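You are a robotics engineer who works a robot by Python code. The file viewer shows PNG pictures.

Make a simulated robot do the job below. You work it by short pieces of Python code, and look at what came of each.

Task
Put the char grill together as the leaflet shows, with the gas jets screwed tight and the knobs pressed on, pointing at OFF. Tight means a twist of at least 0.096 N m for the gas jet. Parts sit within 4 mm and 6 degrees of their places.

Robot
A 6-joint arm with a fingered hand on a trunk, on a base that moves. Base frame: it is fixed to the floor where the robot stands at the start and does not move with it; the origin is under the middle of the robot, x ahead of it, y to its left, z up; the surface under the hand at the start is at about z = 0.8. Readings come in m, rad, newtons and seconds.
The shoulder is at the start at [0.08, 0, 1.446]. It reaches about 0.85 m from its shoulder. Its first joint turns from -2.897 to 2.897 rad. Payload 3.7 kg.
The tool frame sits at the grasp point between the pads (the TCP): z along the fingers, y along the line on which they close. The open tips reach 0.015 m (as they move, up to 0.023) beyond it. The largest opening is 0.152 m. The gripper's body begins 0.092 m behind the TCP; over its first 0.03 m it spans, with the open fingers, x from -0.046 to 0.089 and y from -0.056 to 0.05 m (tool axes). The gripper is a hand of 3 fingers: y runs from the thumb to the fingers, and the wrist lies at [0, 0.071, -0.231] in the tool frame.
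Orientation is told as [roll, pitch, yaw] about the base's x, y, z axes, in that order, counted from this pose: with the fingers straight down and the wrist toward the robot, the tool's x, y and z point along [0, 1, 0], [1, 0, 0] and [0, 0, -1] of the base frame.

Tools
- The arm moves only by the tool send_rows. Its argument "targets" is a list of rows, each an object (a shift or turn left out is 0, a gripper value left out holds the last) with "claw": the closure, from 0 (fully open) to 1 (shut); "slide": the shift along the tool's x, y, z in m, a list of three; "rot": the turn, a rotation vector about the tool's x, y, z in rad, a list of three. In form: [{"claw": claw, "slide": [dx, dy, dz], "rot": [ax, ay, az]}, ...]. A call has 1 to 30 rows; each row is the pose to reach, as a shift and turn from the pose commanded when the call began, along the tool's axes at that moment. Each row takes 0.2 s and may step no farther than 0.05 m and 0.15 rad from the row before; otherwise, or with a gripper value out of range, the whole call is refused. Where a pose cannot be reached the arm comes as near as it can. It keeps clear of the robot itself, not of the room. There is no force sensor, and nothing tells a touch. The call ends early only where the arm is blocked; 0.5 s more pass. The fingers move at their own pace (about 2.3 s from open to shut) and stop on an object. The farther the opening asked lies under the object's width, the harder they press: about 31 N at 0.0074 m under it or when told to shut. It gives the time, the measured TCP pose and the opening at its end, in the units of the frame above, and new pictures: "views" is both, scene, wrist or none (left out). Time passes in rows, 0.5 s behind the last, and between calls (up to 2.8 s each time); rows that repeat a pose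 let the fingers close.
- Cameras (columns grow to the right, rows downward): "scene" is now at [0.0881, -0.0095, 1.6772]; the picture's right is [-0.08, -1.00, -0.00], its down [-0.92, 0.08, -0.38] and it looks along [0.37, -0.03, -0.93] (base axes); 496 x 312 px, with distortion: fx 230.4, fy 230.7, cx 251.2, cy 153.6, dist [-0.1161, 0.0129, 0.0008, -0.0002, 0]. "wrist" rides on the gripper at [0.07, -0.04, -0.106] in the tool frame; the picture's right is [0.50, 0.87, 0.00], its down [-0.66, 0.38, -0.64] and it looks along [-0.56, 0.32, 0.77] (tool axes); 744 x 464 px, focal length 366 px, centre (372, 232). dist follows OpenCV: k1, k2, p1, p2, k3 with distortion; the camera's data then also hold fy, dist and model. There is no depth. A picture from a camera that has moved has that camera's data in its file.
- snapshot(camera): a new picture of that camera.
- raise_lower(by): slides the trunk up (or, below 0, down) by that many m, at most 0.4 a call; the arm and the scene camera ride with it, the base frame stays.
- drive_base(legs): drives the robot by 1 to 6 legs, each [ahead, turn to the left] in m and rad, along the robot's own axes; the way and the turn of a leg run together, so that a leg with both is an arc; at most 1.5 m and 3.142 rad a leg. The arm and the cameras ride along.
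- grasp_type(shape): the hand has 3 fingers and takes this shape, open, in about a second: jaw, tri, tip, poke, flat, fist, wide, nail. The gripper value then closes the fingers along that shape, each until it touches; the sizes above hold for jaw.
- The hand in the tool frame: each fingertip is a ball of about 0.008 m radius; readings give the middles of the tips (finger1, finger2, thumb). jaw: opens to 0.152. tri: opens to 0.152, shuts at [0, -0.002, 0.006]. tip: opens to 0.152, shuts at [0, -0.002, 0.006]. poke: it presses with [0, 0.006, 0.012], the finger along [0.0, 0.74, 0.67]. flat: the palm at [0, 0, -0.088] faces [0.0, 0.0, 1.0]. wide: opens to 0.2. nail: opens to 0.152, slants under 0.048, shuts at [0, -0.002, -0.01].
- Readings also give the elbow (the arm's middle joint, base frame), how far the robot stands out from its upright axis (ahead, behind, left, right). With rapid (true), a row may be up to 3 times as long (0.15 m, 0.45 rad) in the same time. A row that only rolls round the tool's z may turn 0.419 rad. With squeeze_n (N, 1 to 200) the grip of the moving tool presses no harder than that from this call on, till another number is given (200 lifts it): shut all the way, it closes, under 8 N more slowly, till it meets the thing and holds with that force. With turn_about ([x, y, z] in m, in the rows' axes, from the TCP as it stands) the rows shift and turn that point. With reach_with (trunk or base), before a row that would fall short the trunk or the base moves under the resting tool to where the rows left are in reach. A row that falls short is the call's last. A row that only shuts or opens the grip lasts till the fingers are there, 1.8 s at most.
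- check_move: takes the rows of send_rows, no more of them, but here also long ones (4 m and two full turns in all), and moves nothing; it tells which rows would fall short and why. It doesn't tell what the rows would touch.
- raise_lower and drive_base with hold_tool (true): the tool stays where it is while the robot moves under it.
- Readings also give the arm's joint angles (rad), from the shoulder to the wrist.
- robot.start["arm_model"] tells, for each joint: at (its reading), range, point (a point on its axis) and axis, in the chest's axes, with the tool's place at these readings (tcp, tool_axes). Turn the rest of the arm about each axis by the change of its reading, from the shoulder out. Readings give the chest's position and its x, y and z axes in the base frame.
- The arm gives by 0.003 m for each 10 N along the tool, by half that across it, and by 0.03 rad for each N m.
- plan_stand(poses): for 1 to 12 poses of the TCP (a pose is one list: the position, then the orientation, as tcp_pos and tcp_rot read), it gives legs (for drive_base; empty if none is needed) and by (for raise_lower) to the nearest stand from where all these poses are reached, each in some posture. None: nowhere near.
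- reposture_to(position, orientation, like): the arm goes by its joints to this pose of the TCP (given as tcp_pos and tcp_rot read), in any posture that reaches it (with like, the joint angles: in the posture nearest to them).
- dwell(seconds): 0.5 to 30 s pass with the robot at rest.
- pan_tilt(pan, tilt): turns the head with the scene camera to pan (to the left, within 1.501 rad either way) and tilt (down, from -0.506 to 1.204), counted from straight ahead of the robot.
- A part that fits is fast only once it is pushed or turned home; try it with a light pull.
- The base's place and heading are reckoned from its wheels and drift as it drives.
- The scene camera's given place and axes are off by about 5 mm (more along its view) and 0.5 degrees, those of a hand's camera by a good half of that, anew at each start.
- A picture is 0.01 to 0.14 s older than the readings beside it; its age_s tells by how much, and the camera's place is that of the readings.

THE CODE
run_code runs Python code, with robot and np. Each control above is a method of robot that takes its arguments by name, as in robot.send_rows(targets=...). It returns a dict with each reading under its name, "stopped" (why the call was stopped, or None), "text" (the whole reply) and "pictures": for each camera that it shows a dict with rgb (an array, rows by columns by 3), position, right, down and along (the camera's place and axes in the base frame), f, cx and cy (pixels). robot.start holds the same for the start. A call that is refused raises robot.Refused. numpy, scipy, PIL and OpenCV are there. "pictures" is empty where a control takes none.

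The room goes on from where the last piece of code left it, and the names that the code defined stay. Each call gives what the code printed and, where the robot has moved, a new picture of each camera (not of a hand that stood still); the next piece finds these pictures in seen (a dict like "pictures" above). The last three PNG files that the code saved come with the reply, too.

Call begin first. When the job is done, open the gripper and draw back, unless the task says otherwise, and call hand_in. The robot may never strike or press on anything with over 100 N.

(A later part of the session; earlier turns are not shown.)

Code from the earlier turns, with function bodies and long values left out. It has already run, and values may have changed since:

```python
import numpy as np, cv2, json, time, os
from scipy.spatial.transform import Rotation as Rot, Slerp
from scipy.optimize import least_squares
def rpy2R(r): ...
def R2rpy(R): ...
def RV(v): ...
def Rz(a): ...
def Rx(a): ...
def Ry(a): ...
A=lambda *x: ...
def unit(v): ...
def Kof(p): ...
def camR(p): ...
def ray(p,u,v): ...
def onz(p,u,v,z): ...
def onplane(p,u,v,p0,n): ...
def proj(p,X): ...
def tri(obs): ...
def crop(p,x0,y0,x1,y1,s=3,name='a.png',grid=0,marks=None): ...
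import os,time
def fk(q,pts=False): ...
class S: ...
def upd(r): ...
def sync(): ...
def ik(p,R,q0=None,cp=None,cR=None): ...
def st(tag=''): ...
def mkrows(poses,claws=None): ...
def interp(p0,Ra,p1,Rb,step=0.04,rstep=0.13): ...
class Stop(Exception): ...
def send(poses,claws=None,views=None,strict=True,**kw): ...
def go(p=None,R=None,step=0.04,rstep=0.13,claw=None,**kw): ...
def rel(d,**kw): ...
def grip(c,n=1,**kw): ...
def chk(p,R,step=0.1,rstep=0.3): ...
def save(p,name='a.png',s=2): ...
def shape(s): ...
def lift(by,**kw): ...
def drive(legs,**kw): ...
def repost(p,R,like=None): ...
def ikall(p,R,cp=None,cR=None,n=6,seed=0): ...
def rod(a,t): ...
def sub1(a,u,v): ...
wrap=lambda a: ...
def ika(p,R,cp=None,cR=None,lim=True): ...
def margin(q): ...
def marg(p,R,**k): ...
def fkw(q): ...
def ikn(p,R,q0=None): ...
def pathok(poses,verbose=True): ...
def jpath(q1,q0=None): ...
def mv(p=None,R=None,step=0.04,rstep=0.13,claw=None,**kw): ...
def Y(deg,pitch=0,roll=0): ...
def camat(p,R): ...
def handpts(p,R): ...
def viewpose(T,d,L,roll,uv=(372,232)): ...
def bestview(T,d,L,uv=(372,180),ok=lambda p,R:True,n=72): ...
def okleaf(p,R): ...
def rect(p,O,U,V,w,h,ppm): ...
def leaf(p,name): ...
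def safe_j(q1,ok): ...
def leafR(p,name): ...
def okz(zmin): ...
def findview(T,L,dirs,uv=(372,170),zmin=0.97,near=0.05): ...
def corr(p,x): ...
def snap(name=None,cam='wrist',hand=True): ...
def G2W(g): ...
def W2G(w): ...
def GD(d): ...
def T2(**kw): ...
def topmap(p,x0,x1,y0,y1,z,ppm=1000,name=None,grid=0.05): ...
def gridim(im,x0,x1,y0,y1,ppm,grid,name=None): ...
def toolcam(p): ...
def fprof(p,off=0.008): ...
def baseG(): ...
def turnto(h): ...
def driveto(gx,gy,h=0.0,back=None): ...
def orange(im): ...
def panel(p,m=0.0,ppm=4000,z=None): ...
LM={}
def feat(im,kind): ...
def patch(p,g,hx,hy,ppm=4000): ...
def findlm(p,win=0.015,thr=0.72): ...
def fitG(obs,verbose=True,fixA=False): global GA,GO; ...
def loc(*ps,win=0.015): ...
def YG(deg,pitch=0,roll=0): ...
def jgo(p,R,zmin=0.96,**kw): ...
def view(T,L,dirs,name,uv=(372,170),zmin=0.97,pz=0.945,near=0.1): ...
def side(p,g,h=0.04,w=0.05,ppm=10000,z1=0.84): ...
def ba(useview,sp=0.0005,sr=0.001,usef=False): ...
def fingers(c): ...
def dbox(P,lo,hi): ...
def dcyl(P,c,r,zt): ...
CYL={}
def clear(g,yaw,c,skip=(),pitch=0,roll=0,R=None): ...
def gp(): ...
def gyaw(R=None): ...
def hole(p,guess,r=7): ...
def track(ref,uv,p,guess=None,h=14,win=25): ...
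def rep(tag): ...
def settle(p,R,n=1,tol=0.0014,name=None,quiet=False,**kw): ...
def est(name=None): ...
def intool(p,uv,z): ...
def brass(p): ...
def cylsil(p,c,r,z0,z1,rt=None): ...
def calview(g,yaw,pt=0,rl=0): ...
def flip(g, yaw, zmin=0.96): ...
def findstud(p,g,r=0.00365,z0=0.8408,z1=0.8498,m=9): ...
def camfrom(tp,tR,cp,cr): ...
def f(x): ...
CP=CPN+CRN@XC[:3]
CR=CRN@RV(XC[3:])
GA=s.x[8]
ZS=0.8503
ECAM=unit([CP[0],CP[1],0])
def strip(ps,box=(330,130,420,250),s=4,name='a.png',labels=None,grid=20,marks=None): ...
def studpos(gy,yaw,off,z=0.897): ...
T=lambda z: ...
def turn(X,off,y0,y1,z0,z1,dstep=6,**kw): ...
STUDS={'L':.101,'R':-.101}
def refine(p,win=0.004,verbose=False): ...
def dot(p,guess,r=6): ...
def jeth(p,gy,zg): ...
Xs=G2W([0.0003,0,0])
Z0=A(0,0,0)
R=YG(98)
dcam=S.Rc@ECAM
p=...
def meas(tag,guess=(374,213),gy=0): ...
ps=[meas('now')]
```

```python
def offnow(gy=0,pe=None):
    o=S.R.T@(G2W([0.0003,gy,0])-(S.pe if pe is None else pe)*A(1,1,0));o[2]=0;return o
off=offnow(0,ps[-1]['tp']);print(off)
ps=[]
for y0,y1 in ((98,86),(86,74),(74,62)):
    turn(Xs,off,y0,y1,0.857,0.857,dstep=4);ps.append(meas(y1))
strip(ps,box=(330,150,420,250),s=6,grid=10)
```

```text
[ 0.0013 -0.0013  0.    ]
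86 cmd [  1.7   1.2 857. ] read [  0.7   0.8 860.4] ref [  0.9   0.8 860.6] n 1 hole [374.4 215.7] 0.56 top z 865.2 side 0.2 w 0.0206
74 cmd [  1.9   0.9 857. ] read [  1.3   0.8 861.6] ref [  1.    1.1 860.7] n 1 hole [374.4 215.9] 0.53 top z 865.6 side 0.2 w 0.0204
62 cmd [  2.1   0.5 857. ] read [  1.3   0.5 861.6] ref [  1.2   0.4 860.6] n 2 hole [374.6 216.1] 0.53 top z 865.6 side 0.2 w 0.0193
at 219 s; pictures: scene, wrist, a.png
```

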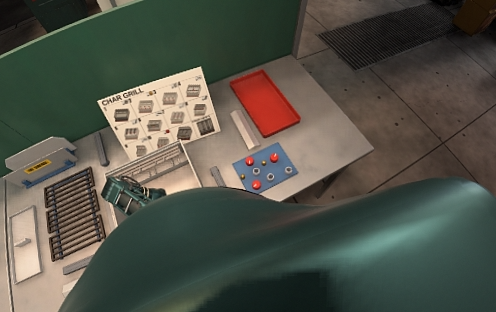

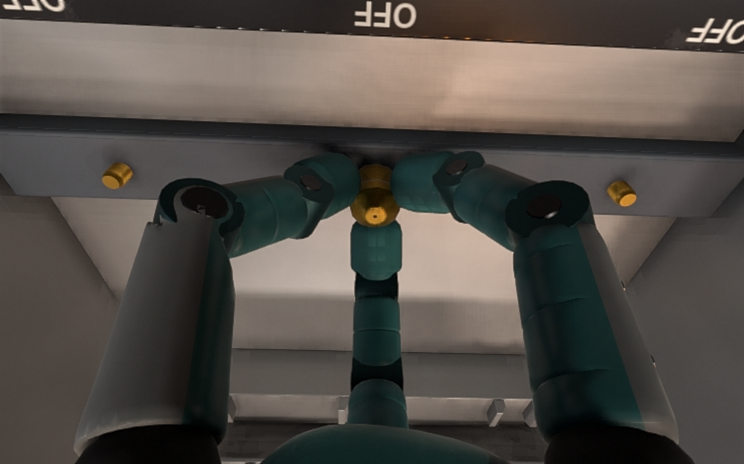

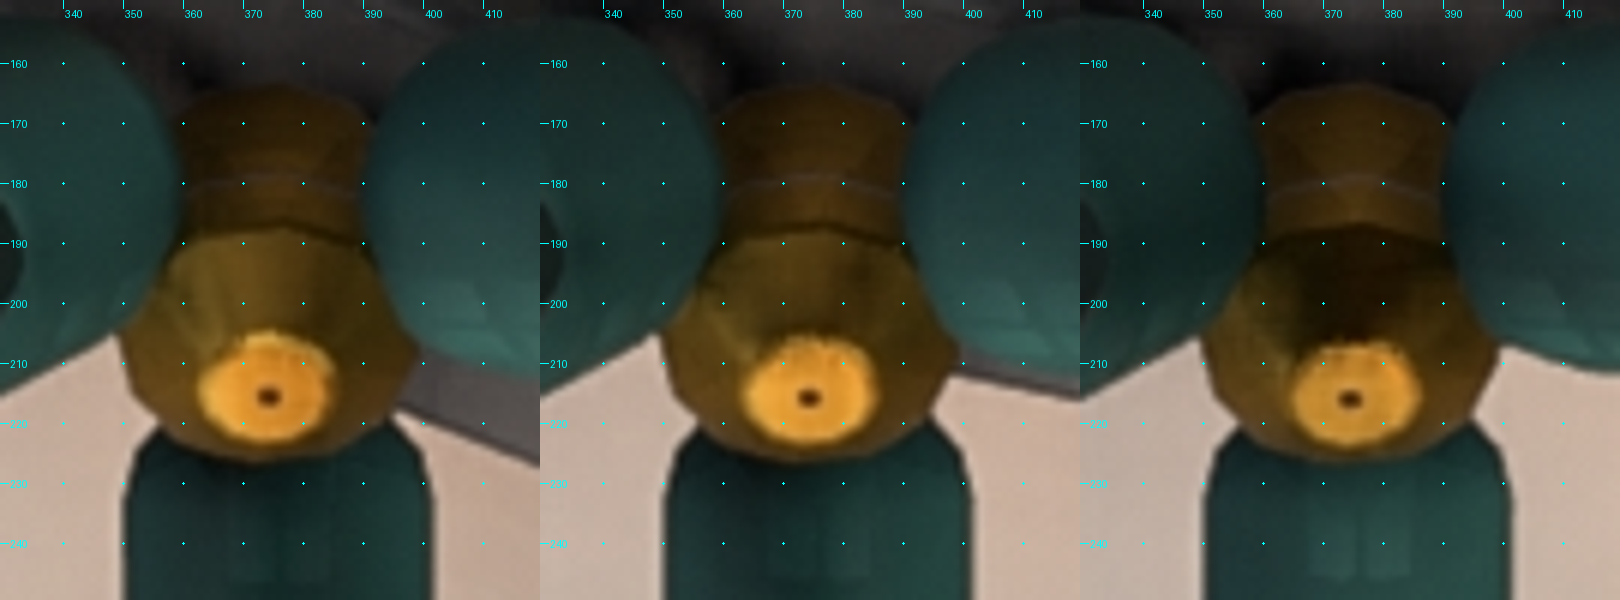

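```python
ps=[]
for z in (0.861,0.863,0.865):
    go(A(S.pc[0],S.pc[1],z));ps.append(meas(z))
go(A(S.pc[0],S.pc[1],0.860));ps.append(meas('back'))
```

```text
0.861 cmd [  2.1   0.5 861. ] read [  1.4   1.9 861.3] ref [  1.    0.5 861.2] n 2 hole [374.7 215.7] 0.56 top z 865.7 side 0.1 w 0.0199
0.863 cmd [  2.1   0.5 863. ] read [  0.6   0.8 862.4] ref [  0.8   0.4 861.8] n 2 hole [374.7 215.1] 0.53 top z 865.6 side 0.2 w 0.0195
0.865 cmd [  2.1   0.5 865. ] read [  2.    1.2 862.7] ref [  0.8   0.4 862.4] n 2 hole [375.  214.1] 0.52 top z 865.6 side 0.1 w 0.0195
back cmd [  2.1   0.5 860. ] read [  2.7  -0.4 861.4] ref [  1.    0.2 861.2] n 2 hole [374.9 215.8] 0.52 top z 865.7 side 0.3 w 0.0199
at 222 s; pictures: scene, wrist
```

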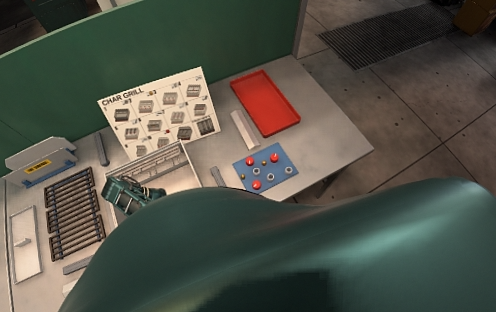

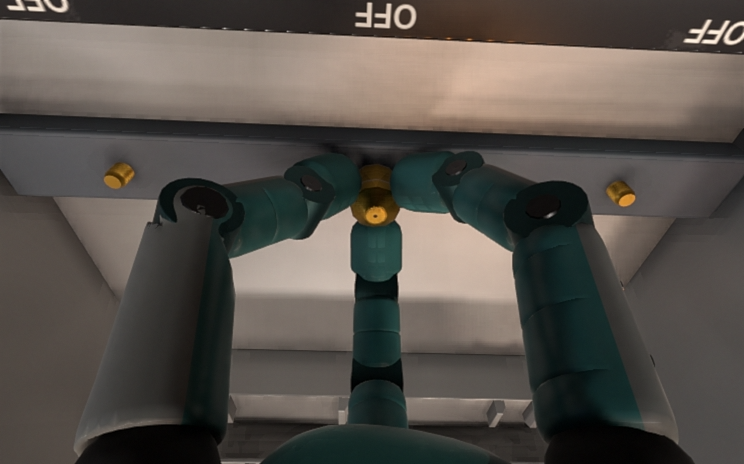

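```python
def yawerr(): return np.degrees(Rot.from_matrix(S.R@S.Rc.T).as_rotvec()[2])
def stroke(gy,y0,y1,ztop,sq=10,copen=0.8,push=0.0015,dstep=5,xy=(0,0)):
    Xs=G2W([0.0003+xy[0],gy+xy[1],0]);z=ztop-0.0045
    yc=gyaw(S.Rc);yc+=360*round((y1-yc)/360)
    turn(Xs,Z0,yc,y0,z,z,dstep=8)
    grip(1.0,2,squeeze_n=sq);pa=est();e0=yawerr()
    turn(Xs,Z0,y0,y1,z,z-push,dstep=dstep);pb=est();e1=yawerr();w=S.w;zr=S.p[2]-S.pc[2]
    grip(copen,2);e2=yawerr()
    p=refine(est());uv,q=dot(p,proj(p,G2W([0.0003,gy,ztop])),7);o,d=ray(p,*uv);c=G2W([0.0003,gy,0]);t=((c-o)[:2]@d[:2])/(d[:2]@d[:2]);Xp=o+t*d
    print('stroke %d>%d yawerr %.2f %.2f %.2f'%(y0,y1,e0,e1,e2),'w %.4f dz %.1f'%(w,zr*1000),'top %.1f side %.1f q %.2f n %d'%(Xp[2]*1000,np.linalg.norm((Xp-c)[:2])*1000,q,p['nlm']),'tool',(W2G(p['tp'])*1000-A(0,gy*1000,0)).round(1))
    return Xp[2],(pa,pb,p)
grip(0.8,2);p=meas('open')
zt,a=stroke(0,185,110,0.8655)
zt,b=stroke(0,185,110,zt)
strip(a+b,box=(340,155,410,240),s=4.5,grid=0)
```

```text
open cmd [  2.1   0.5 860. ] read [  0.2  -0.7 861.5] ref [  0.5  -1.  860.6] n 2 hole [377.5 217.8] 0.54 top z 865.6 side 0.5 w 0.0297
stroke 185>110 yawerr 0.03 0.25 0.25 w 0.0160 dz 1.1 top 865.9 side 0.0 q 0.54 n 5 tool [ -1.1  -0.4 860. ]
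stroke 185>110 yawerr 0.21 0.25 0.48 w 0.0150 dz 0.7 top 865.7 side 0.1 q 0.57 n 5 tool [ -1.7  -0.5 860.7]
at 242 s; pictures: scene, wrist, a.png
```

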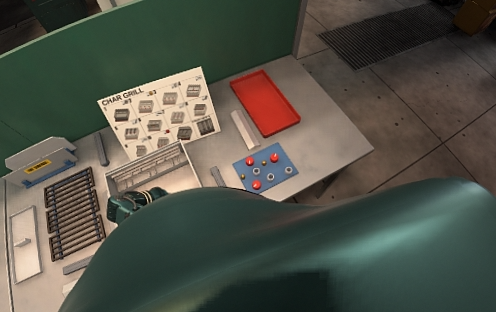

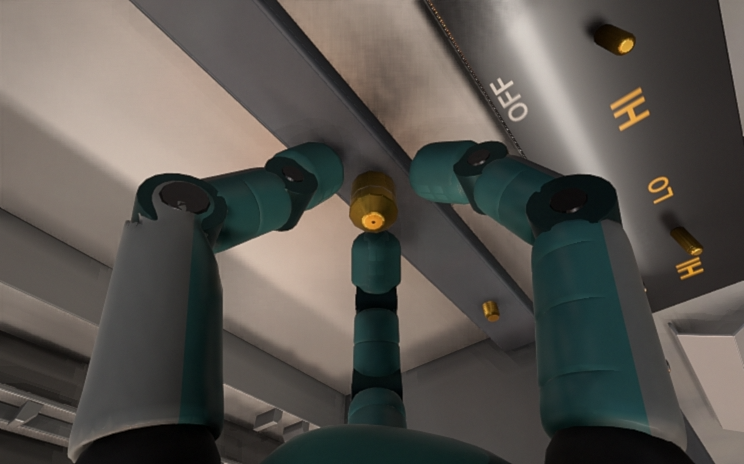

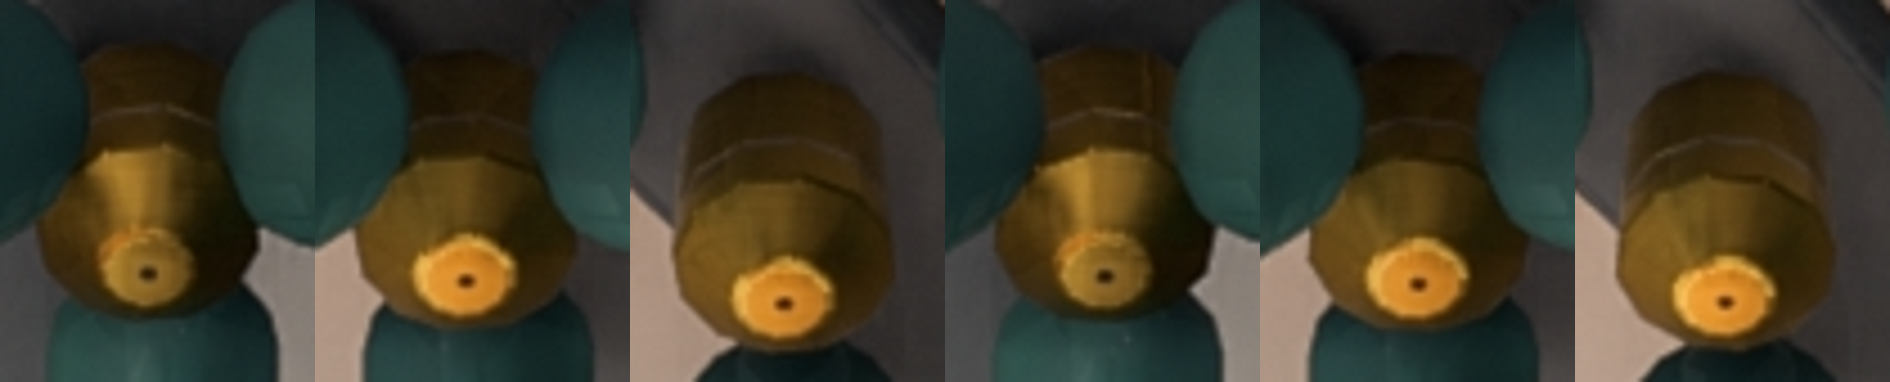

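```python
from scipy.ndimage import map_coordinates
from scipy.optimize import minimize
def phase(p,uv,gy,verbose=False):
    o,d=ray(p,*uv);c=G2W([0.0003,gy,0]);t=((c-o)[:2]@d[:2])/(d[:2]@d[:2]);Xp=o+t*d
    im=np.log(p['rgb'].astype(np.float32)+8);im=cv2.GaussianBlur(im,(0,0),0.5)
    ca=np.arctan2(*(o-c)[1::-1]);a=np.arange(240)*2*np.pi/240
    def prof(dz,sel):
        aa=a[sel];rs=np.arange(0.0076,0.0104,0.00005)
        P=Xp+np.stack([np.outer(np.cos(aa),rs),np.outer(np.sin(aa),rs),np.full((len(aa),len(rs)),-dz)],-1)
        U=proj(p,P.reshape(-1,3));v=np.stack([map_coordinates(im[...,k],[U[:,1],U[:,0]],order=3,prefilter=False) for k in range(3)],-1).reshape(len(aa),len(rs),3)
        g=np.linalg.norm(v[:,6:]-v[:,:-6],axis=2);return aa,rs[3:-3],g/(g.max(1,keepdims=True)+0.05)
    rel_=np.abs(wrap(a-ca));parts=[prof(0.0056,rel_>1.3),prof(0.0056,rel_<1.0),prof(0.0215,rel_<1.0)]
    phs=np.arange(0,30,1.0);sc=np.zeros(len(phs))
    for aa,rs,g in parts:
        m=aa[:,None];best=np.full(len(phs),-1.0)
        for i,ph in enumerate(phs):
            r0=np.cos(np.pi/12)/np.cos((aa-np.radians(ph))%(np.pi/6)-np.pi/12)
            D=np.array([(r,x,y) for r in(0.0088,0.009,0.0092,0.0094) for x in np.arange(-4,5)*1e-4 for y in np.arange(-4,5)*1e-4])
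            rr=D[:,:1]*r0+D[:,1:2]*np.cos(aa)+D[:,2:3]*np.sin(aa);idx=np.clip(np.round((rr-rs[0])/0.00005).astype(int),0,len(rs)-1)
            best[i]=g[np.arange(len(aa)),idx].sum(1).max()
        sc+=best
    z=(sc*np.exp(1j*np.radians(phs)*12)).sum()/sc.sum()
    return round((np.degrees(np.angle(z))/12-np.degrees(GA))%30,1),round(abs(z),3)
def jetmeas(gy,ztop):
    p=refine(est());uv,q=dot(p,proj(p,G2W([0.0003,gy,ztop])),7);o,d=ray(p,*uv);c=G2W([0.0003,gy,0]);t=((c-o)[:2]@d[:2])/(d[:2]@d[:2]);Xp=o+t*d
    return Xp[2],phase(p,uv,gy),p
for p in (a[2],b[2]): print(phase(p,dot(p,(374,221),7)[0],0))
PH=[None]
def stroke(gy,y0,y1,ztop,sq=10,copen=0.8,push=0.001,dstep=5,xy=(0,0)):
    Xs=G2W([0.0003+xy[0],gy+xy[1],0]);z=ztop-0.0045
    yc=gyaw(S.Rc);yc+=360*round((y1-yc)/360)
    turn(Xs,Z0,yc,y0,z,z,dstep=8)
    grip(1.0,2,squeeze_n=sq);e0=yawerr()
    turn(Xs,Z0,y0,y1,z,z-push,dstep=dstep);e1=yawerr();w=S.w;zr=S.p[2]-S.pc[2]
    grip(copen,2);e2=yawerr()
    zt,ph,p=jetmeas(gy,ztop);dp=None if PH[0] is None else round((PH[0]-ph[0])%30,1);PH[0]=ph[0]
    print('stroke %d>%d yawerr %.2f %.2f %.2f'%(y0,y1,e0,e1,e2),'w %.4f dz %.1f'%(w,zr*1000),'top %.1f'%(zt*1000),'phase',ph[0],ph[1],'turned mod30',dp,'of',(y0-y1)%30,'tool',(W2G(p['tp'])*1000-A(0,gy*1000,0)).round(1))
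    return zt,p,dp
ps=[]
for k in range(4):
    zt,p,dp=stroke(0,187,112,zt,xy=(0.001,0.0003));ps.append(p)
strip(ps,box=(340,155,410,240),s=4.5,grid=0)
```

```text
(np.float64(11.6), np.float64(0.017))
(np.float64(29.3), np.float64(0.018))
stroke 187>112 yawerr 0.15 0.14 0.26 w 0.0130 dz 1.0 top 865.3 phase 15.8 0.016 turned mod30 None of 15 tool [  0.1   0.2 860.8]
stroke 187>112 yawerr 0.15 -0.03 0.20 w 0.0139 dz 0.9 top 865.0 phase 2.2 0.017 turned mod30 13.6 of 15 tool [ -0.1   0.5 860.2]
stroke 187>112 yawerr 0.04 0.03 0.20 w 0.0136 dz 1.5 top 864.9 phase 18.4 0.015 turned mod30 13.8 of 15 tool [  0.3   0.4 860.2]
stroke 187>112 yawerr -0.07 0.14 0.26 w 0.0159 dz 1.7 top 864.6 phase 5.0 0.021 turned mod30 13.4 of 15 tool [  0.4   0.3 860. ]
at 276 s; pictures: scene, wrist, a.png
```

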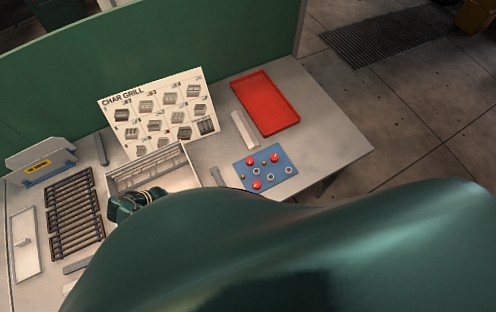

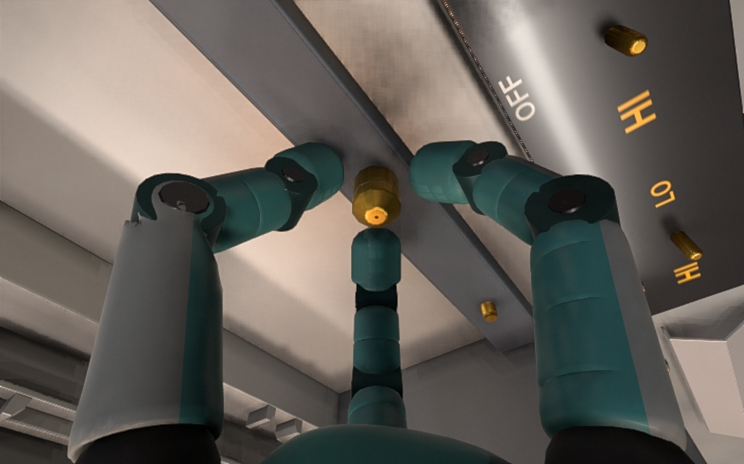

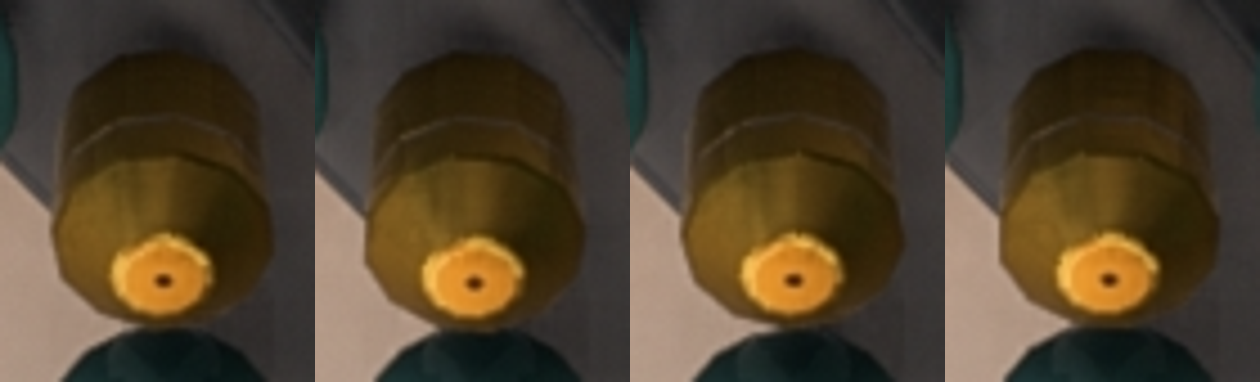

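```python
t0=time.time();ps=[]
for k in range(10):
    zt,p,dp=stroke(0,187,112,zt,xy=(0.001,0.0003));ps.append(p)
    if abs(dp-13.5)>3.5: break
strip(ps[-4:],box=(340,155,410,240),s=4.5,grid=0);print(time.time()-t0)
```

```text
stroke 187>112 yawerr 0.10 -0.03 0.32 w 0.0150 dz 1.6 top 864.5 phase 21.6 0.015 turned mod30 13.4 of 15 tool [  0.3   0.8 859.8]
stroke 187>112 yawerr -0.13 0.26 0.26 w 0.0137 dz 1.1 top 864.0 phase 9.7 0.018 turned mod30 11.9 of 15 tool [ -0.3   0.6 859.3]
stroke 187>112 yawerr 0.21 0.20 0.49 w 0.0169 dz 1.7 top 864.0 phase 26.0 0.018 turned mod30 13.7 of 15 tool [  0.2   0.3 859.7]
stroke 187>112 yawerr 0.15 0.32 0.32 w 0.0154 dz 1.0 top 863.6 phase 12.7 0.02 turned mod30 13.3 of 15 tool [  0.2   0.  859.8]
stroke 187>112 yawerr 0.04 0.03 0.14 w 0.0150 dz 1.9 top 863.4 phase 0.6 0.019 turned mod30 12.1 of 15 tool [  0.4   0.5 859.1]
stroke 187>112 yawerr -0.02 0.20 0.26 w 0.0146 dz 1.6 top 863.2 phase 16.7 0.021 turned mod30 13.9 of 15 tool [  0.1   0.  859. ]
stroke 187>112 yawerr 0.21 0.26 0.31 w 0.0112 dz 1.6 top 862.5 phase 4.1 0.017 turned mod30 12.6 of 15 tool [  0.    0.2 857.6]
stroke 187>112 yawerr 0.16 0.20 0.20 w 0.0137 dz 1.4 top 862.6 phase 22.8 0.017 turned mod30 11.3 of 15 tool [  0.1   0.5 857.6]
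stroke 187>112 yawerr 0.16 0.54 0.54 w 0.0142 dz 2.0 top 862.7 phase 1.5 0.019 turned mod30 21.3 of 15 tool [  0.7   0.8 858.3]
70.86048984527588
at 354 s; pictures: scene, wrist, a.png
```

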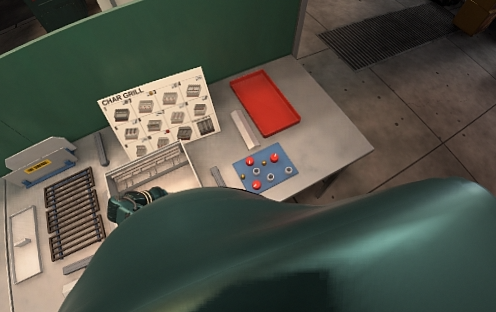

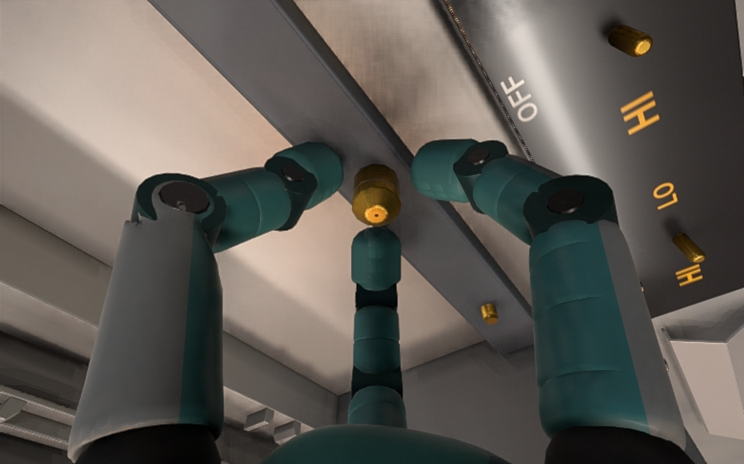

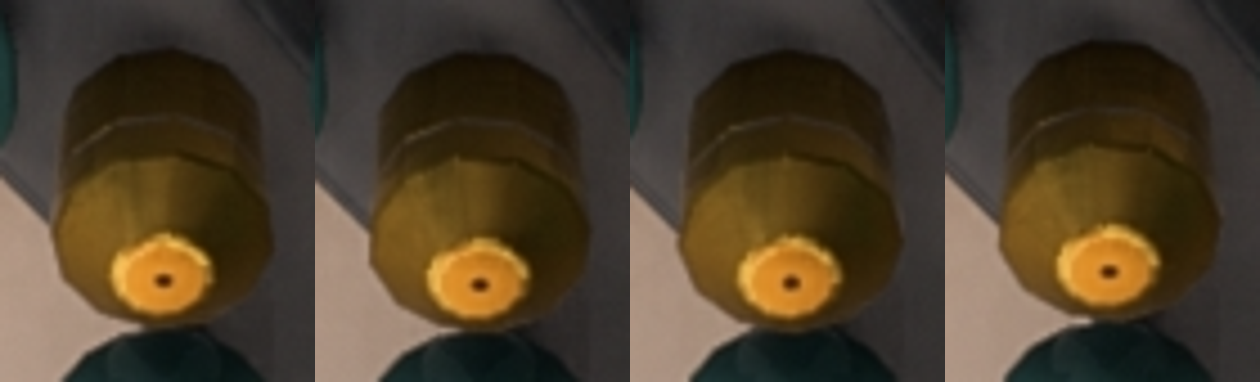

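```python
def visyaw(p,gy,ztop):
    obs=[(G2W(LM[k]),uv) for k,(uv,m) in findlm(p,0.004,0.8).items()]
    for n,g_ in STUDS.items():
        o=findstud(p,[0,g_,0],z1=ZS)
        if o is not None and 0.85<o[1]<1.15: obs.append((G2W([0.0003,g_,ZS]),o[0]))
    obs.append((G2W([0.0003,gy,ztop]),dot(p,proj(p,G2W([0.0003,gy,ztop])),7)[0]))
    Xw=np.array([o[0] for o in obs]);U=np.array([o[1] for o in obs])
    f=lambda x:np.r_[((proj(camfrom(p['tp']+x[:3],RV(x[3:])@p['tR'],CP,CR),Xw)-U)/0.15).ravel(),x[:3]/0.001,x[3:5]/0.0015,x[5]/0.02]
    s=least_squares(f,np.zeros(6),x_scale=0.001);R=RV(s.x[3:])@p['tR']
    return round(Rot.from_matrix(R@S.Rc.T).as_rotvec()[2]*1000,1),len(obs)
def torquetest(gy,y0,y1,ztop,sq,xy=(0,0),copen=0.8,dry=True):
    Xs=G2W([0.0003+xy[0],gy+xy[1],0]);z=ztop-0.0045;out=[]
    for g in ((False,True) if dry else (True,)):
        yc=gyaw(S.Rc);yc+=360*round((y1-yc)/360);turn(Xs,Z0,yc,y0,z,z,dstep=8)
        if g: grip(1.0,2,squeeze_n=sq)
        turn(Xs,Z0,y0,y1,z,z,dstep=4);out.append(('grip' if g else 'dry',visyaw(est(),gy,ztop),round(np.radians(yawerr())*1000,1)))
    grip(copen,2);out.append(('released',visyaw(est(),gy,ztop),round(np.radians(yawerr())*1000,1)))
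    zt,ph,p=jetmeas(gy,ztop);dp=round((PH[0]-ph[0]+5)%30-5,1);PH[0]=ph[0]
    print('sq',sq,out,'top %.1f'%(zt*1000),'turned',dp)
    return dp
for k in range(3): torquetest(0,134,112,0.8626,10,xy=(0.001,0))
```

```text
sq 10 [('dry', (np.float64(10.4), 5), np.float64(7.5)), ('grip', (np.float64(11.4), 5), np.float64(10.5)), ('released', (np.float64(7.4), 5), np.float64(6.5))] top 862.5 turned -0.2
sq 10 [('dry', (np.float64(2.0), 5), np.float64(0.5)), ('grip', (np.float64(15.4), 5), np.float64(14.5)), ('released', (np.float64(8.1), 5), np.float64(8.5))] top 862.8 turned 0.0
sq 10 [('dry', (np.float64(4.5), 5), np.float64(4.5)), ('grip', (np.float64(12.9), 5), np.float64(9.5)), ('released', (np.float64(5.7), 5), np.float64(5.5))] top 862.5 turned 0.1
at 379 s; pictures: scene, wrist
```

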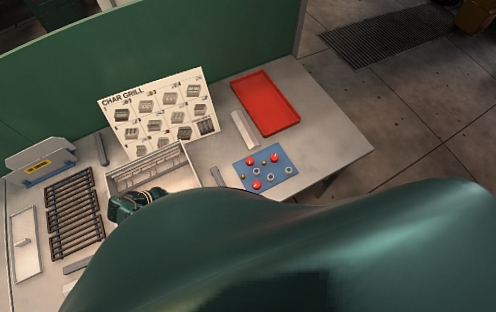

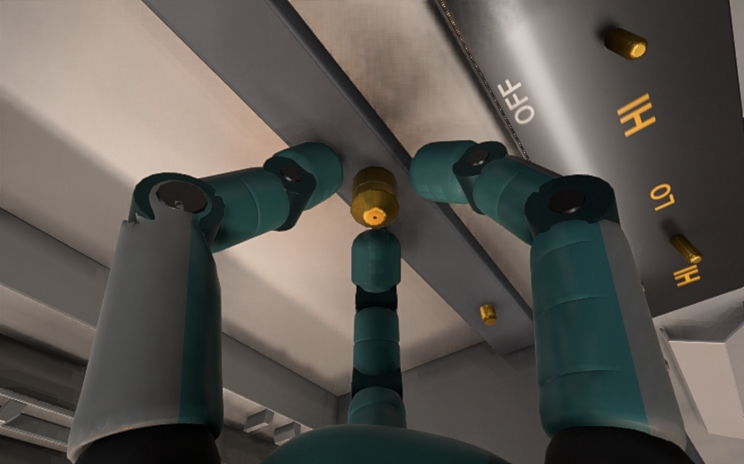

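```python
for k in range(2): torquetest(0,134,112,0.8626,14,xy=(0.001,0),dry=False)
rel([0,0,0.04],step=0.01);mv(G2W([0,0,0.97]),YG(130));p=est();loc(p,win=0.005)
```

```text
sq 14 [('grip', (np.float64(14.7), 5), np.float64(12.5)), ('released', (np.float64(5.9), 5), np.float64(5.5))] top 862.6 turned -0.6
sq 14 [('grip', (np.float64(16.3), 5), np.float64(11.5)), ('released', (np.float64(7.4), 5), np.float64(6.5))] top 862.5 turned 0.5
G shift mm [ 0.54 -0.09] deg 0.03 n 3 rms px 0.07
G shift mm [0. 0.] deg 0.0 n 3 rms px 0.07
at 393 s; pictures: scene, wrist
```

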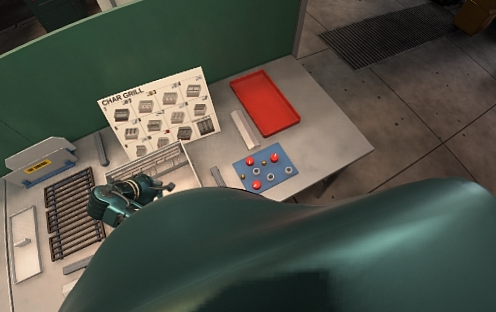

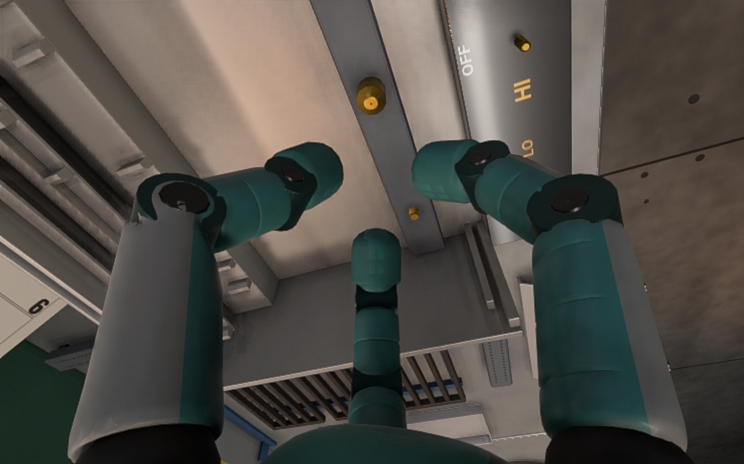

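```python
del CYL['j1']
for gy,ys in ((-0.101,range(120,166,4)),(0.101,range(74,122,4))):
    print(gy,[(y,float(clear([0,gy,.858],y,0.83)[0])) for y in ys])
def tocyl(g,yaw,z):
    return G2W([g[0],g[1],z]),YG(yaw)
def hover_jet(name,yaw):
    g=CYL[name][0]
    b=W2G(S.pc);mv(G2W([b[0],b[1],1.0]));mv(G2W([g[0],g[1],1.0]),YG(yaw));mv(G2W([g[0],g[1],0.88]),claw=0.8)
    p=settle(G2W([g[0],g[1],0.848]),YG(yaw));uv,q=dot(p,proj(p,G2W([g[0],g[1],0.8298])),8);X=onz(p,*uv,0.8298);print('jet at',W2G(X),q)
    return X,p,uv
print([(y,float(clear([*CYL['j2'][0],.8255],y,0.8,['j2'])[0])) for y in range(100,150,5)])
X,p,uv=hover_jet('j2',122)
strip([p],box=(300,100,450,250),s=5,marks=[uv])
```

```text
-0.101 [(120, -1.4), (124, 0.4), (128, 2.4), (132, 4.6), (136, 7.0), (140, 9.6), (144, 11.9), (148, 8.8), (152, 5.8), (156, 3.0), (160, 0.3), (164, -2.3)]
0.101 [(74, -3.5), (78, -1.0), (82, 1.6), (86, 4.4), (90, 7.3), (94, 10.4), (98, 10.9), (102, 8.3), (106, 5.8), (110, 3.5), (114, 1.4), (118, -0.6)]
[(100, 3.1), (105, 5.7), (110, 8.5), (115, 11.6), (120, 12.4), (125, 10.8), (130, 8.5), (135, 6.7), (140, 5.3), (145, 4.4)]
settle 1 err mm [ 0.1 -0.  -0.8] rot [ 0.006 -0.     0.003]
jet at [-0.002  -0.3214  0.8298] 0.57
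at 398 s; pictures: scene, wrist, a.png
```

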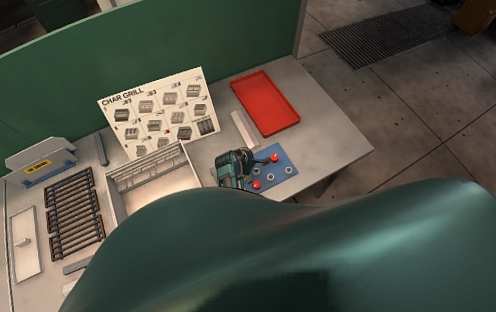

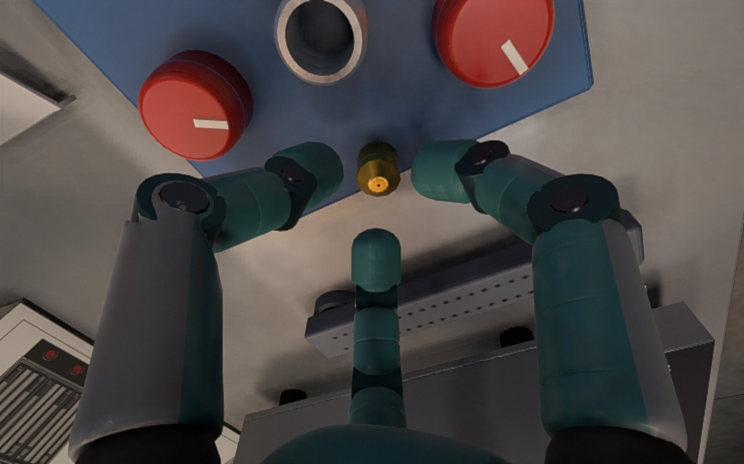

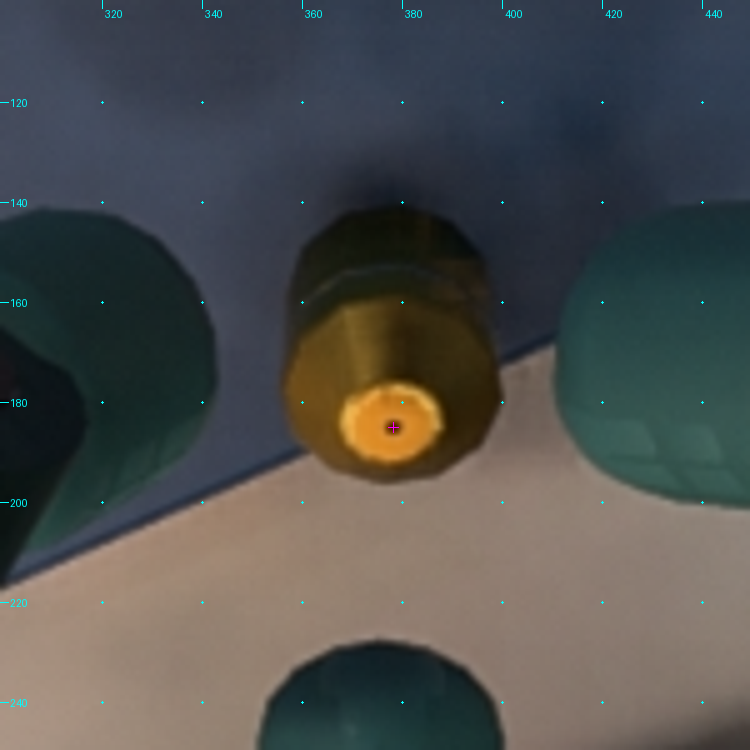

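```python
def grasp_jet(X):
    settle(A(X[0],X[1],0.8255),S.Rc,step=0.006)
    grip(1.0,3,squeeze_n=10);p=est();uv,q=dot(p,(375,219),8);print('w',S.w,'hole',uv,q,'z',S.pe[2]);zt=S.pe[2]-0.8298
    rel([0,0,0.03],step=0.008);return zt,p
def baseedge(p,u,v0=155,v1=180):
    im=p['rgb'].astype(np.float32)[:,int(u)-4:int(u)+6].mean(1);b=(im[:,0]-im[:,2])/(im[:,0]+im[:,2]+20);s=b[v0:v1];g=np.diff(s);i=g.argmax()
    w=np.clip(g[max(i-1,0):i+2],0,None);return v0+0.5+(np.arange(max(i-1,0),max(i-1,0)+len(w))*w).sum()/w.sum()
def jet_in_hand(p,zt):
    uv,q=dot(p,(375,220),9);top=intool(p,uv,zt);vb=baseedge(p,uv[0]);base=intool(p,(uv[0],vb),zt+0.0215)-ECAM*0.0088
    print('hole',uv.round(1),q,'base edge',round(vb,1),'top',(top*1000).round(1),'base',(base*1000).round(1));return top,base
zt,pg=grasp_jet(X);del CYL['j2']
b=W2G(S.pc);mv(G2W([b[0],b[1],1.0]));mv(G2W([0,-0.101,1.0]),YG(146));mv(G2W([0,-0.101,0.94]))
p=est();top,base=jet_in_hand(p,zt);off=base*A(1,1,0)
STUDS={'L':.101}
X,p=studpos(-0.101,150,off);jet_in_hand(p,zt)
strip([pg,p],box=(330,130,420,250),s=6)
```

```text
settle 1 err mm [-1.2 -0.7 -0.3] rot [ 0.007 -0.003  0.001]
w 0.015 hole [378.7482 219.8195] 0.52 z 0.8253198941517729
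hole [378.6 220.7] 0.56 base edge 169.7 top [-0.9  1.6 -4.5] base [-1.  2. 17.]
stud seen at [   0.3 -101.3  850.3] ratio 1.01 tool err [0.3 0.9 0.4]
hole [378.4 219.6] 0.59 base edge 169.4 top [-0.5  1.3 -4.5] base [-0.9  1.9 17. ]
at 408 s; pictures: scene, wrist, a.png
```

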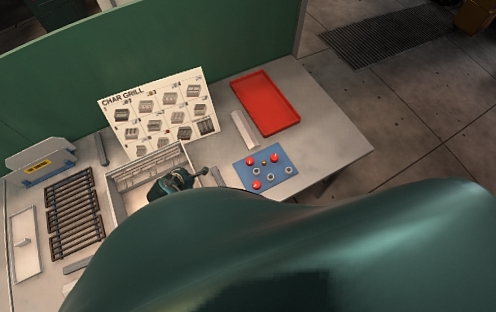

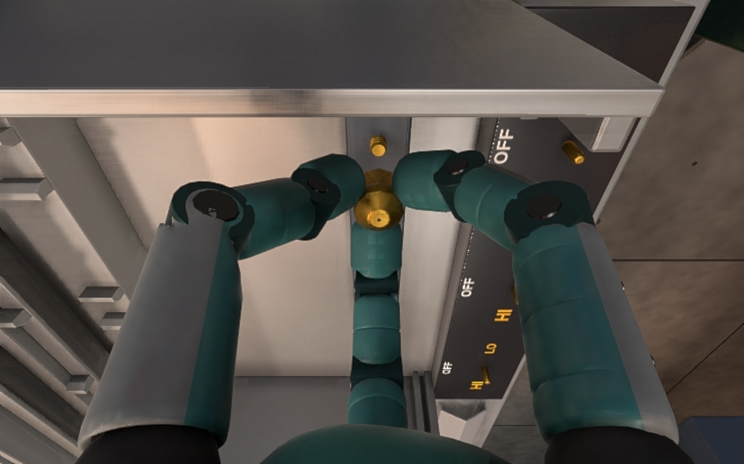

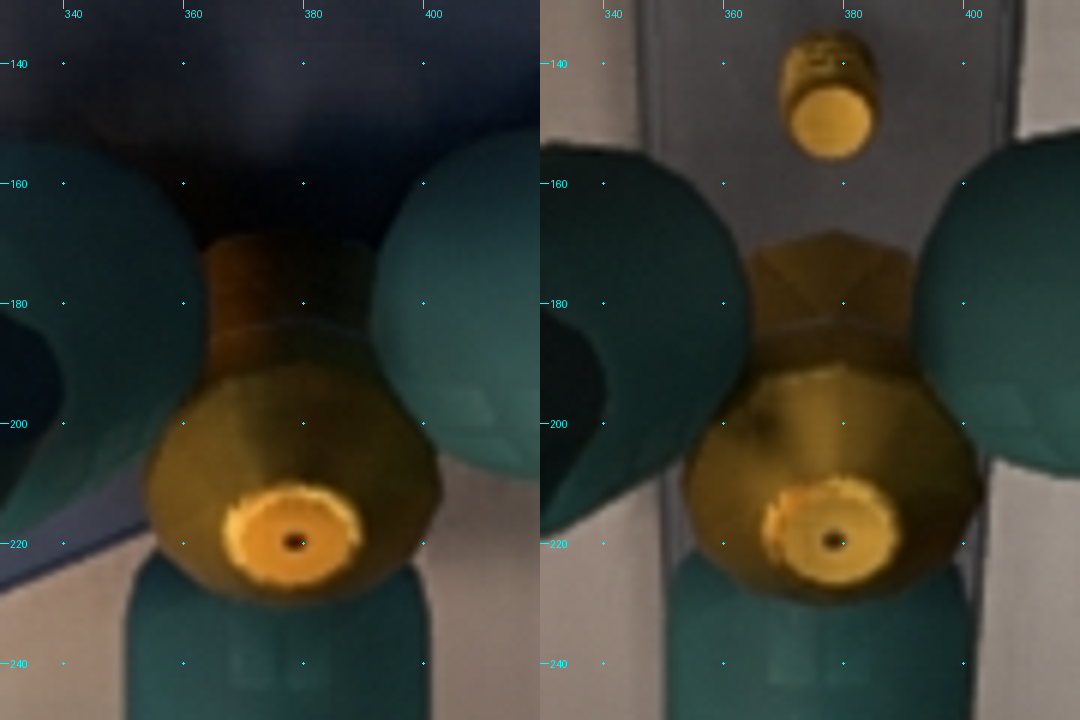

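```python
mv(G2W([0,-0.101,1.0]));mv(G2W([0.0,-0.06,1.0]),YG(140));flip([0.03,-0.06,1.0],-110)
mv(G2W([0,-0.101,0.97]),YG(-100));mv(G2W([0,-0.101,0.94]),YG(-90))
p=est();top,base=jet_in_hand(p,zt);off=base*A(1,1,0)
X,p=studpos(-0.101,-87,off);top,base=jet_in_hand(p,zt);off=base*A(1,1,0)
print([(y,float(clear([0,-.101,.858],y,0.83)[0]),round(marg(G2W([0,-.101,.86]),YG(y)),2)) for y in range(-114,-80,4)])
strip([p],box=(330,130,420,250),s=6)
```

```text
flip: min z 0.991 max tilt 61 max gx 0.15 38
hole [379.5 219.2] 0.51 base edge 169.3 top [-0.2  1.5 -4.5] base [-0.7  2.2 17. ]
stud seen at [   0.3 -102.6  850.3] ratio 0.99 tool err [ 0.1 -0.6  0.8]
hole [379.5 219.8] 0.53 base edge 169.5 top [-0.4  1.7 -4.5] base [-0.8  2.3 17. ]
[(-114, 1.4, np.float64(0.72)), (-110, 3.5, np.float64(0.67)), (-106, 5.8, np.float64(0.63)), (-102, 8.3, np.float64(0.58)), (-98, 10.9, np.float64(0.54)), (-94, 10.4, np.float64(0.5)), (-90, 7.3, np.float64(0.45)), (-86, 4.4, np.float64(0.41)), (-82, 1.6, np.float64(0.37))]
at 421 s; pictures: scene, wrist, a.png
```

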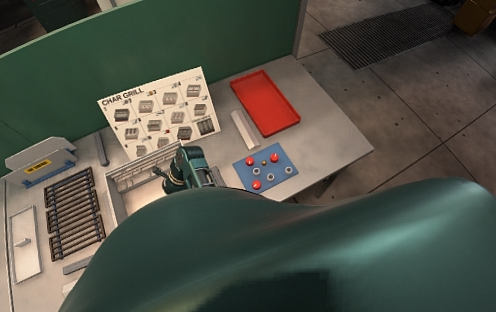

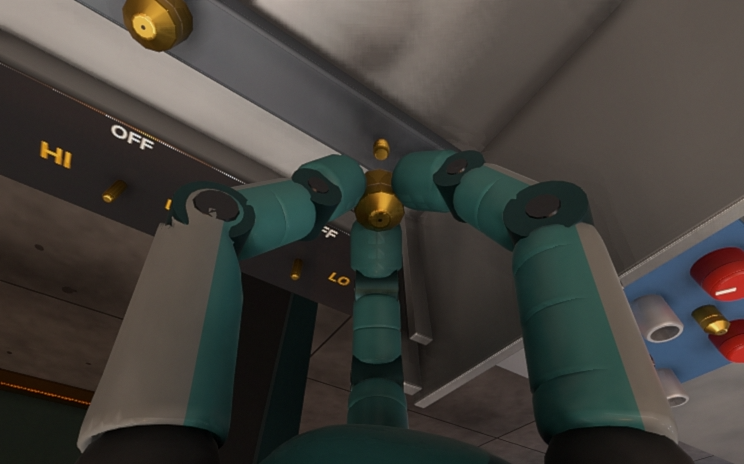

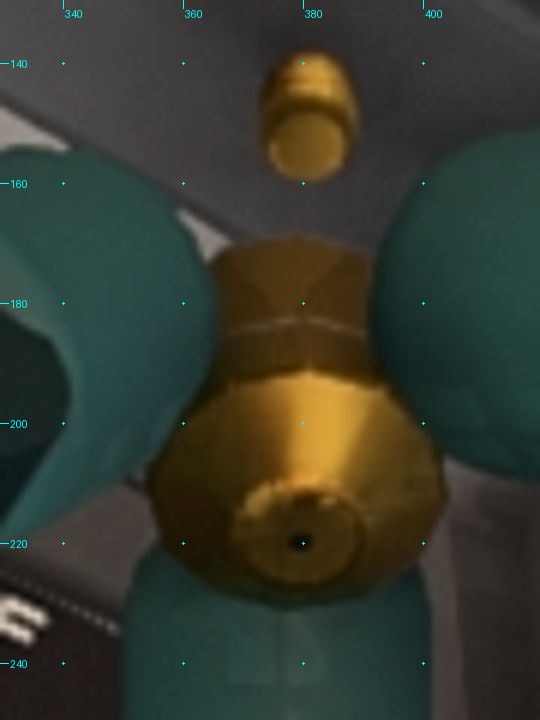

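```python
def start_thread(X,off,gy,y0,y1):
    R=YG(y0);T=lambda z:A(X[0],X[1],z)-R@off;ps=[]
    for z in (0.872,0.866,0.862,0.858):
        go(T(z),R,step=0.006);ps.append(meas(z,(377,220),gy))
        if z==0.862 and S.p[2]>0.8655: raise Stop('sits on the stud rim')
    turn(X,off,y0,y1,0.858,0.8575,dstep=4);ps.append(meas('turned',(377,220),gy))
    for z in (0.862,0.8655):
        go(A(S.pc[0],S.pc[1],z));ps.append(meas('pull',(377,220),gy))
    go(A(S.pc[0],S.pc[1],0.860));ps.append(meas('back',(377,220),gy))
    strip(ps,box=(340,150,415,240),s=3,grid=20)
X=0.6*X+0.4*G2W([0.0003,-0.101,ZS])
start_thread(X,off,-0.101,-86,-110)
```

```text
0.872 cmd [  0.9 -99.6 872. ] read [  2.2 -98.  873.2] ref [  2.4 -97.3 873.5] n 4 hole [379.7 219. ] 0.47 top z 874.2 side 0.4 w 0.0140
0.866 cmd [  0.9 -99.6 866. ] read [  0.3 -96.7 867.7] ref [  1.4 -97.  867.6] n 3 hole [379.6 219. ] 0.48 top z 869.0 side 1.3 w 0.0140
0.862 cmd [  0.9 -99.6 862. ] read [  2.  -98.7 864.1] ref [  1.2 -96.9 864.8] n 3 hole [378.3 220.3] 0.51 top z 867.1 side 2.0 w 0.0149
0.858 cmd [  0.9 -99.6 858. ] read [  1.2 -97.7 862.1] ref [  1.9 -96.9 863.1] n 3 hole [376.4 221.8] 0.52 top z 865.6 side 2.3 w 0.0149
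turned cmd [   1.8 -100.   857.5] read [  4.2 -97.8 861. ] ref [  4.3 -97.9 862.2] n 3 hole [377.8 223.9] 0.7 top z 864.9 side 1.7 w 0.0153
pull cmd [   1.8 -100.   862. ] read [  3.6 -98.  862.6] ref [  3.3 -97.9 863.3] n 3 hole [378.7 223.9] 0.58 top z 867.2 side 1.5 w 0.0149
pull cmd [   1.8 -100.   865.5] read [  2.4 -99.2 865.9] ref [  3.3 -98.4 866.7] n 3 hole [378.6 222.9] 0.57 top z 870.2 side 1.1 w 0.0153
back cmd [   1.8 -100.   860. ] read [   3.9 -100.2  862.1] ref [  4.2 -98.4 862.7] n 3 hole [377.9 223.3] 0.58 top z 865.3 side 1.1 w 0.0153
at 428 s; pictures: scene, wrist, a.png
```

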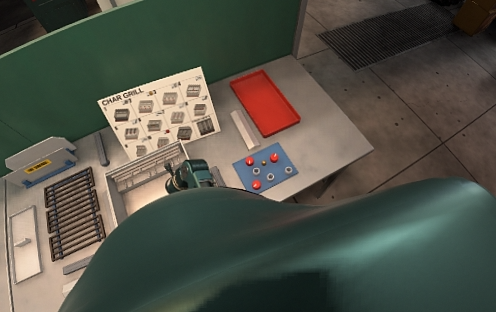

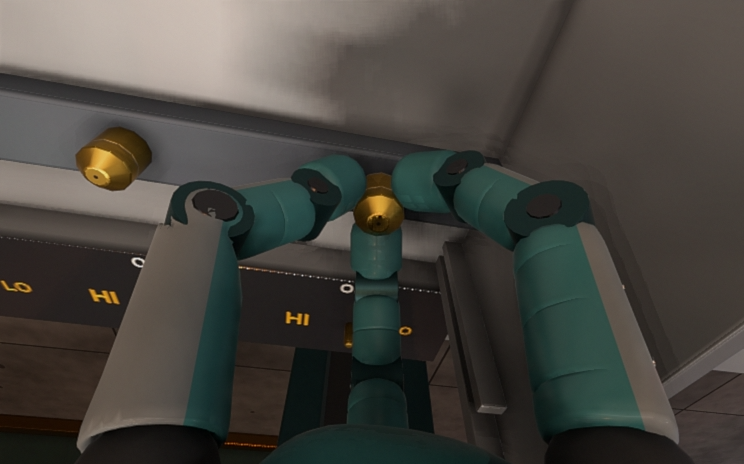

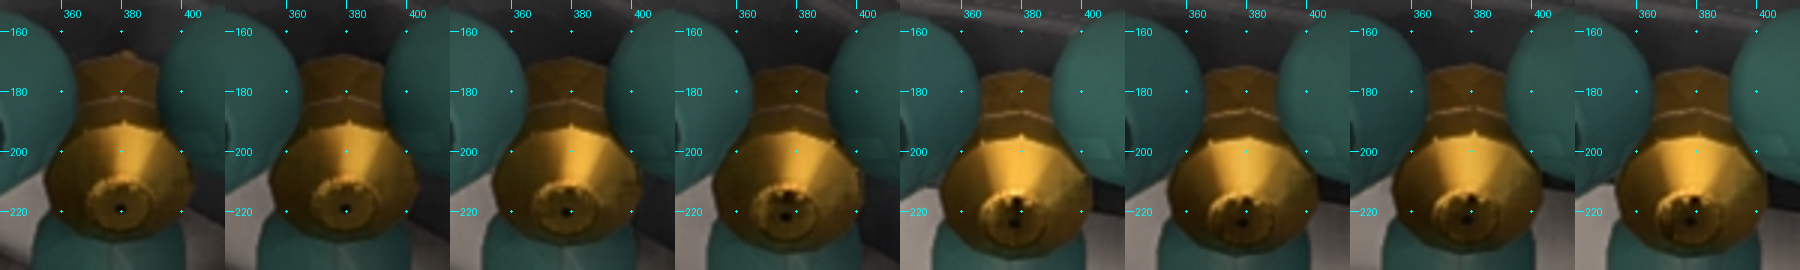

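```python
def topoff(gy,z=0.8664,guess=(377,221)):
    p=refine(est());uv,q=dot(p,guess,9);X=onz(p,*uv,z);d=X-G2W([0.0003,gy,z])
    vb=baseedge(p,uv[0]);B=onz(p,uv[0],vb,z-0.0215);B=B-(p['tR']@ECAM)*0.0088;db=B-G2W([0.0003,gy,z-0.0215])
    print('  top off',(Rz(-GA)@d*1000).round(1)[:2],'base off',(Rz(-GA)@db*1000).round(1)[:2],'tool z %.1f'%(p['tp'][2]*1000),'cmd z %.1f'%(S.pc[2]*1000),'n',p['nlm'],q);return d*A(1,1,0),p
def centre(gy,n=4,tol=0.0007):
    for i in range(n):
        d,p=topoff(gy)
        if np.linalg.norm(d)<tol: break
        go(S.pc-d*(1.0 if np.linalg.norm(d)>0.001 else 0.00105/np.linalg.norm(d)))
    return p
def pivot(gy):
    # the commanded place of the jet's axis, so that a turn keeps the present alignment
    p=refine(est());o=S.R.T@(G2W([0.0003,gy,0])-p['tp']*A(1,1,0));o[2]=0
    return S.pc+S.Rc@o,o
def pulltest(gy,z=0.860):
    zs=[]
    for zz in (z+0.002,z+0.0055):
        go(A(S.pc[0],S.pc[1],zz));p=refine(est());zs.append(p['tp'][2]);uv,q=dot(p,(377,221),9)
        o,d=ray(p,*uv);c=G2W([0.0003,gy,0]);t=((c-o)[:2]@d[:2])/(d[:2]@d[:2]);top=(o+t*d)[2]
    print('pull: tool z',np.round(np.array(zs)*1000,1),'top %.1f'%(top*1000));go(A(S.pc[0],S.pc[1],z));return top<0.8678
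gy=-0.101
go(A(S.pc[0],S.pc[1],0.8625));Xc,o=pivot(gy);turn(Xc,o,-110,-86,0.8625,0.8625,dstep=4)
go(A(S.pc[0],S.pc[1],0.860));centre(gy)
go(A(S.pc[0],S.pc[1],0.858));centre(gy,2);Xc,o=pivot(gy)
turn(Xc,o,-86,-110,0.858,0.858,dstep=4);d,p=topoff(gy)
print(pulltest(gy))
```

```text
top off [-1.   0.8] base off [-1.2  0.4] tool z 862.8 cmd z 860.0 n 3 0.57
  top off [-0.7  0. ] base off [-0.6 -0.1] tool z 862.6 cmd z 860.0 n 3 0.57
  top off [-0.2  0.3] base off [-0.3  0. ] tool z 862.1 cmd z 858.0 n 3 0.55
  top off [0.  0.3] base off [0.2 0. ] tool z 862.2 cmd z 858.0 n 3 0.56
pull: tool z [863.3 866.7] top 871.5
False
at 437 s; pictures: scene, wrist
```

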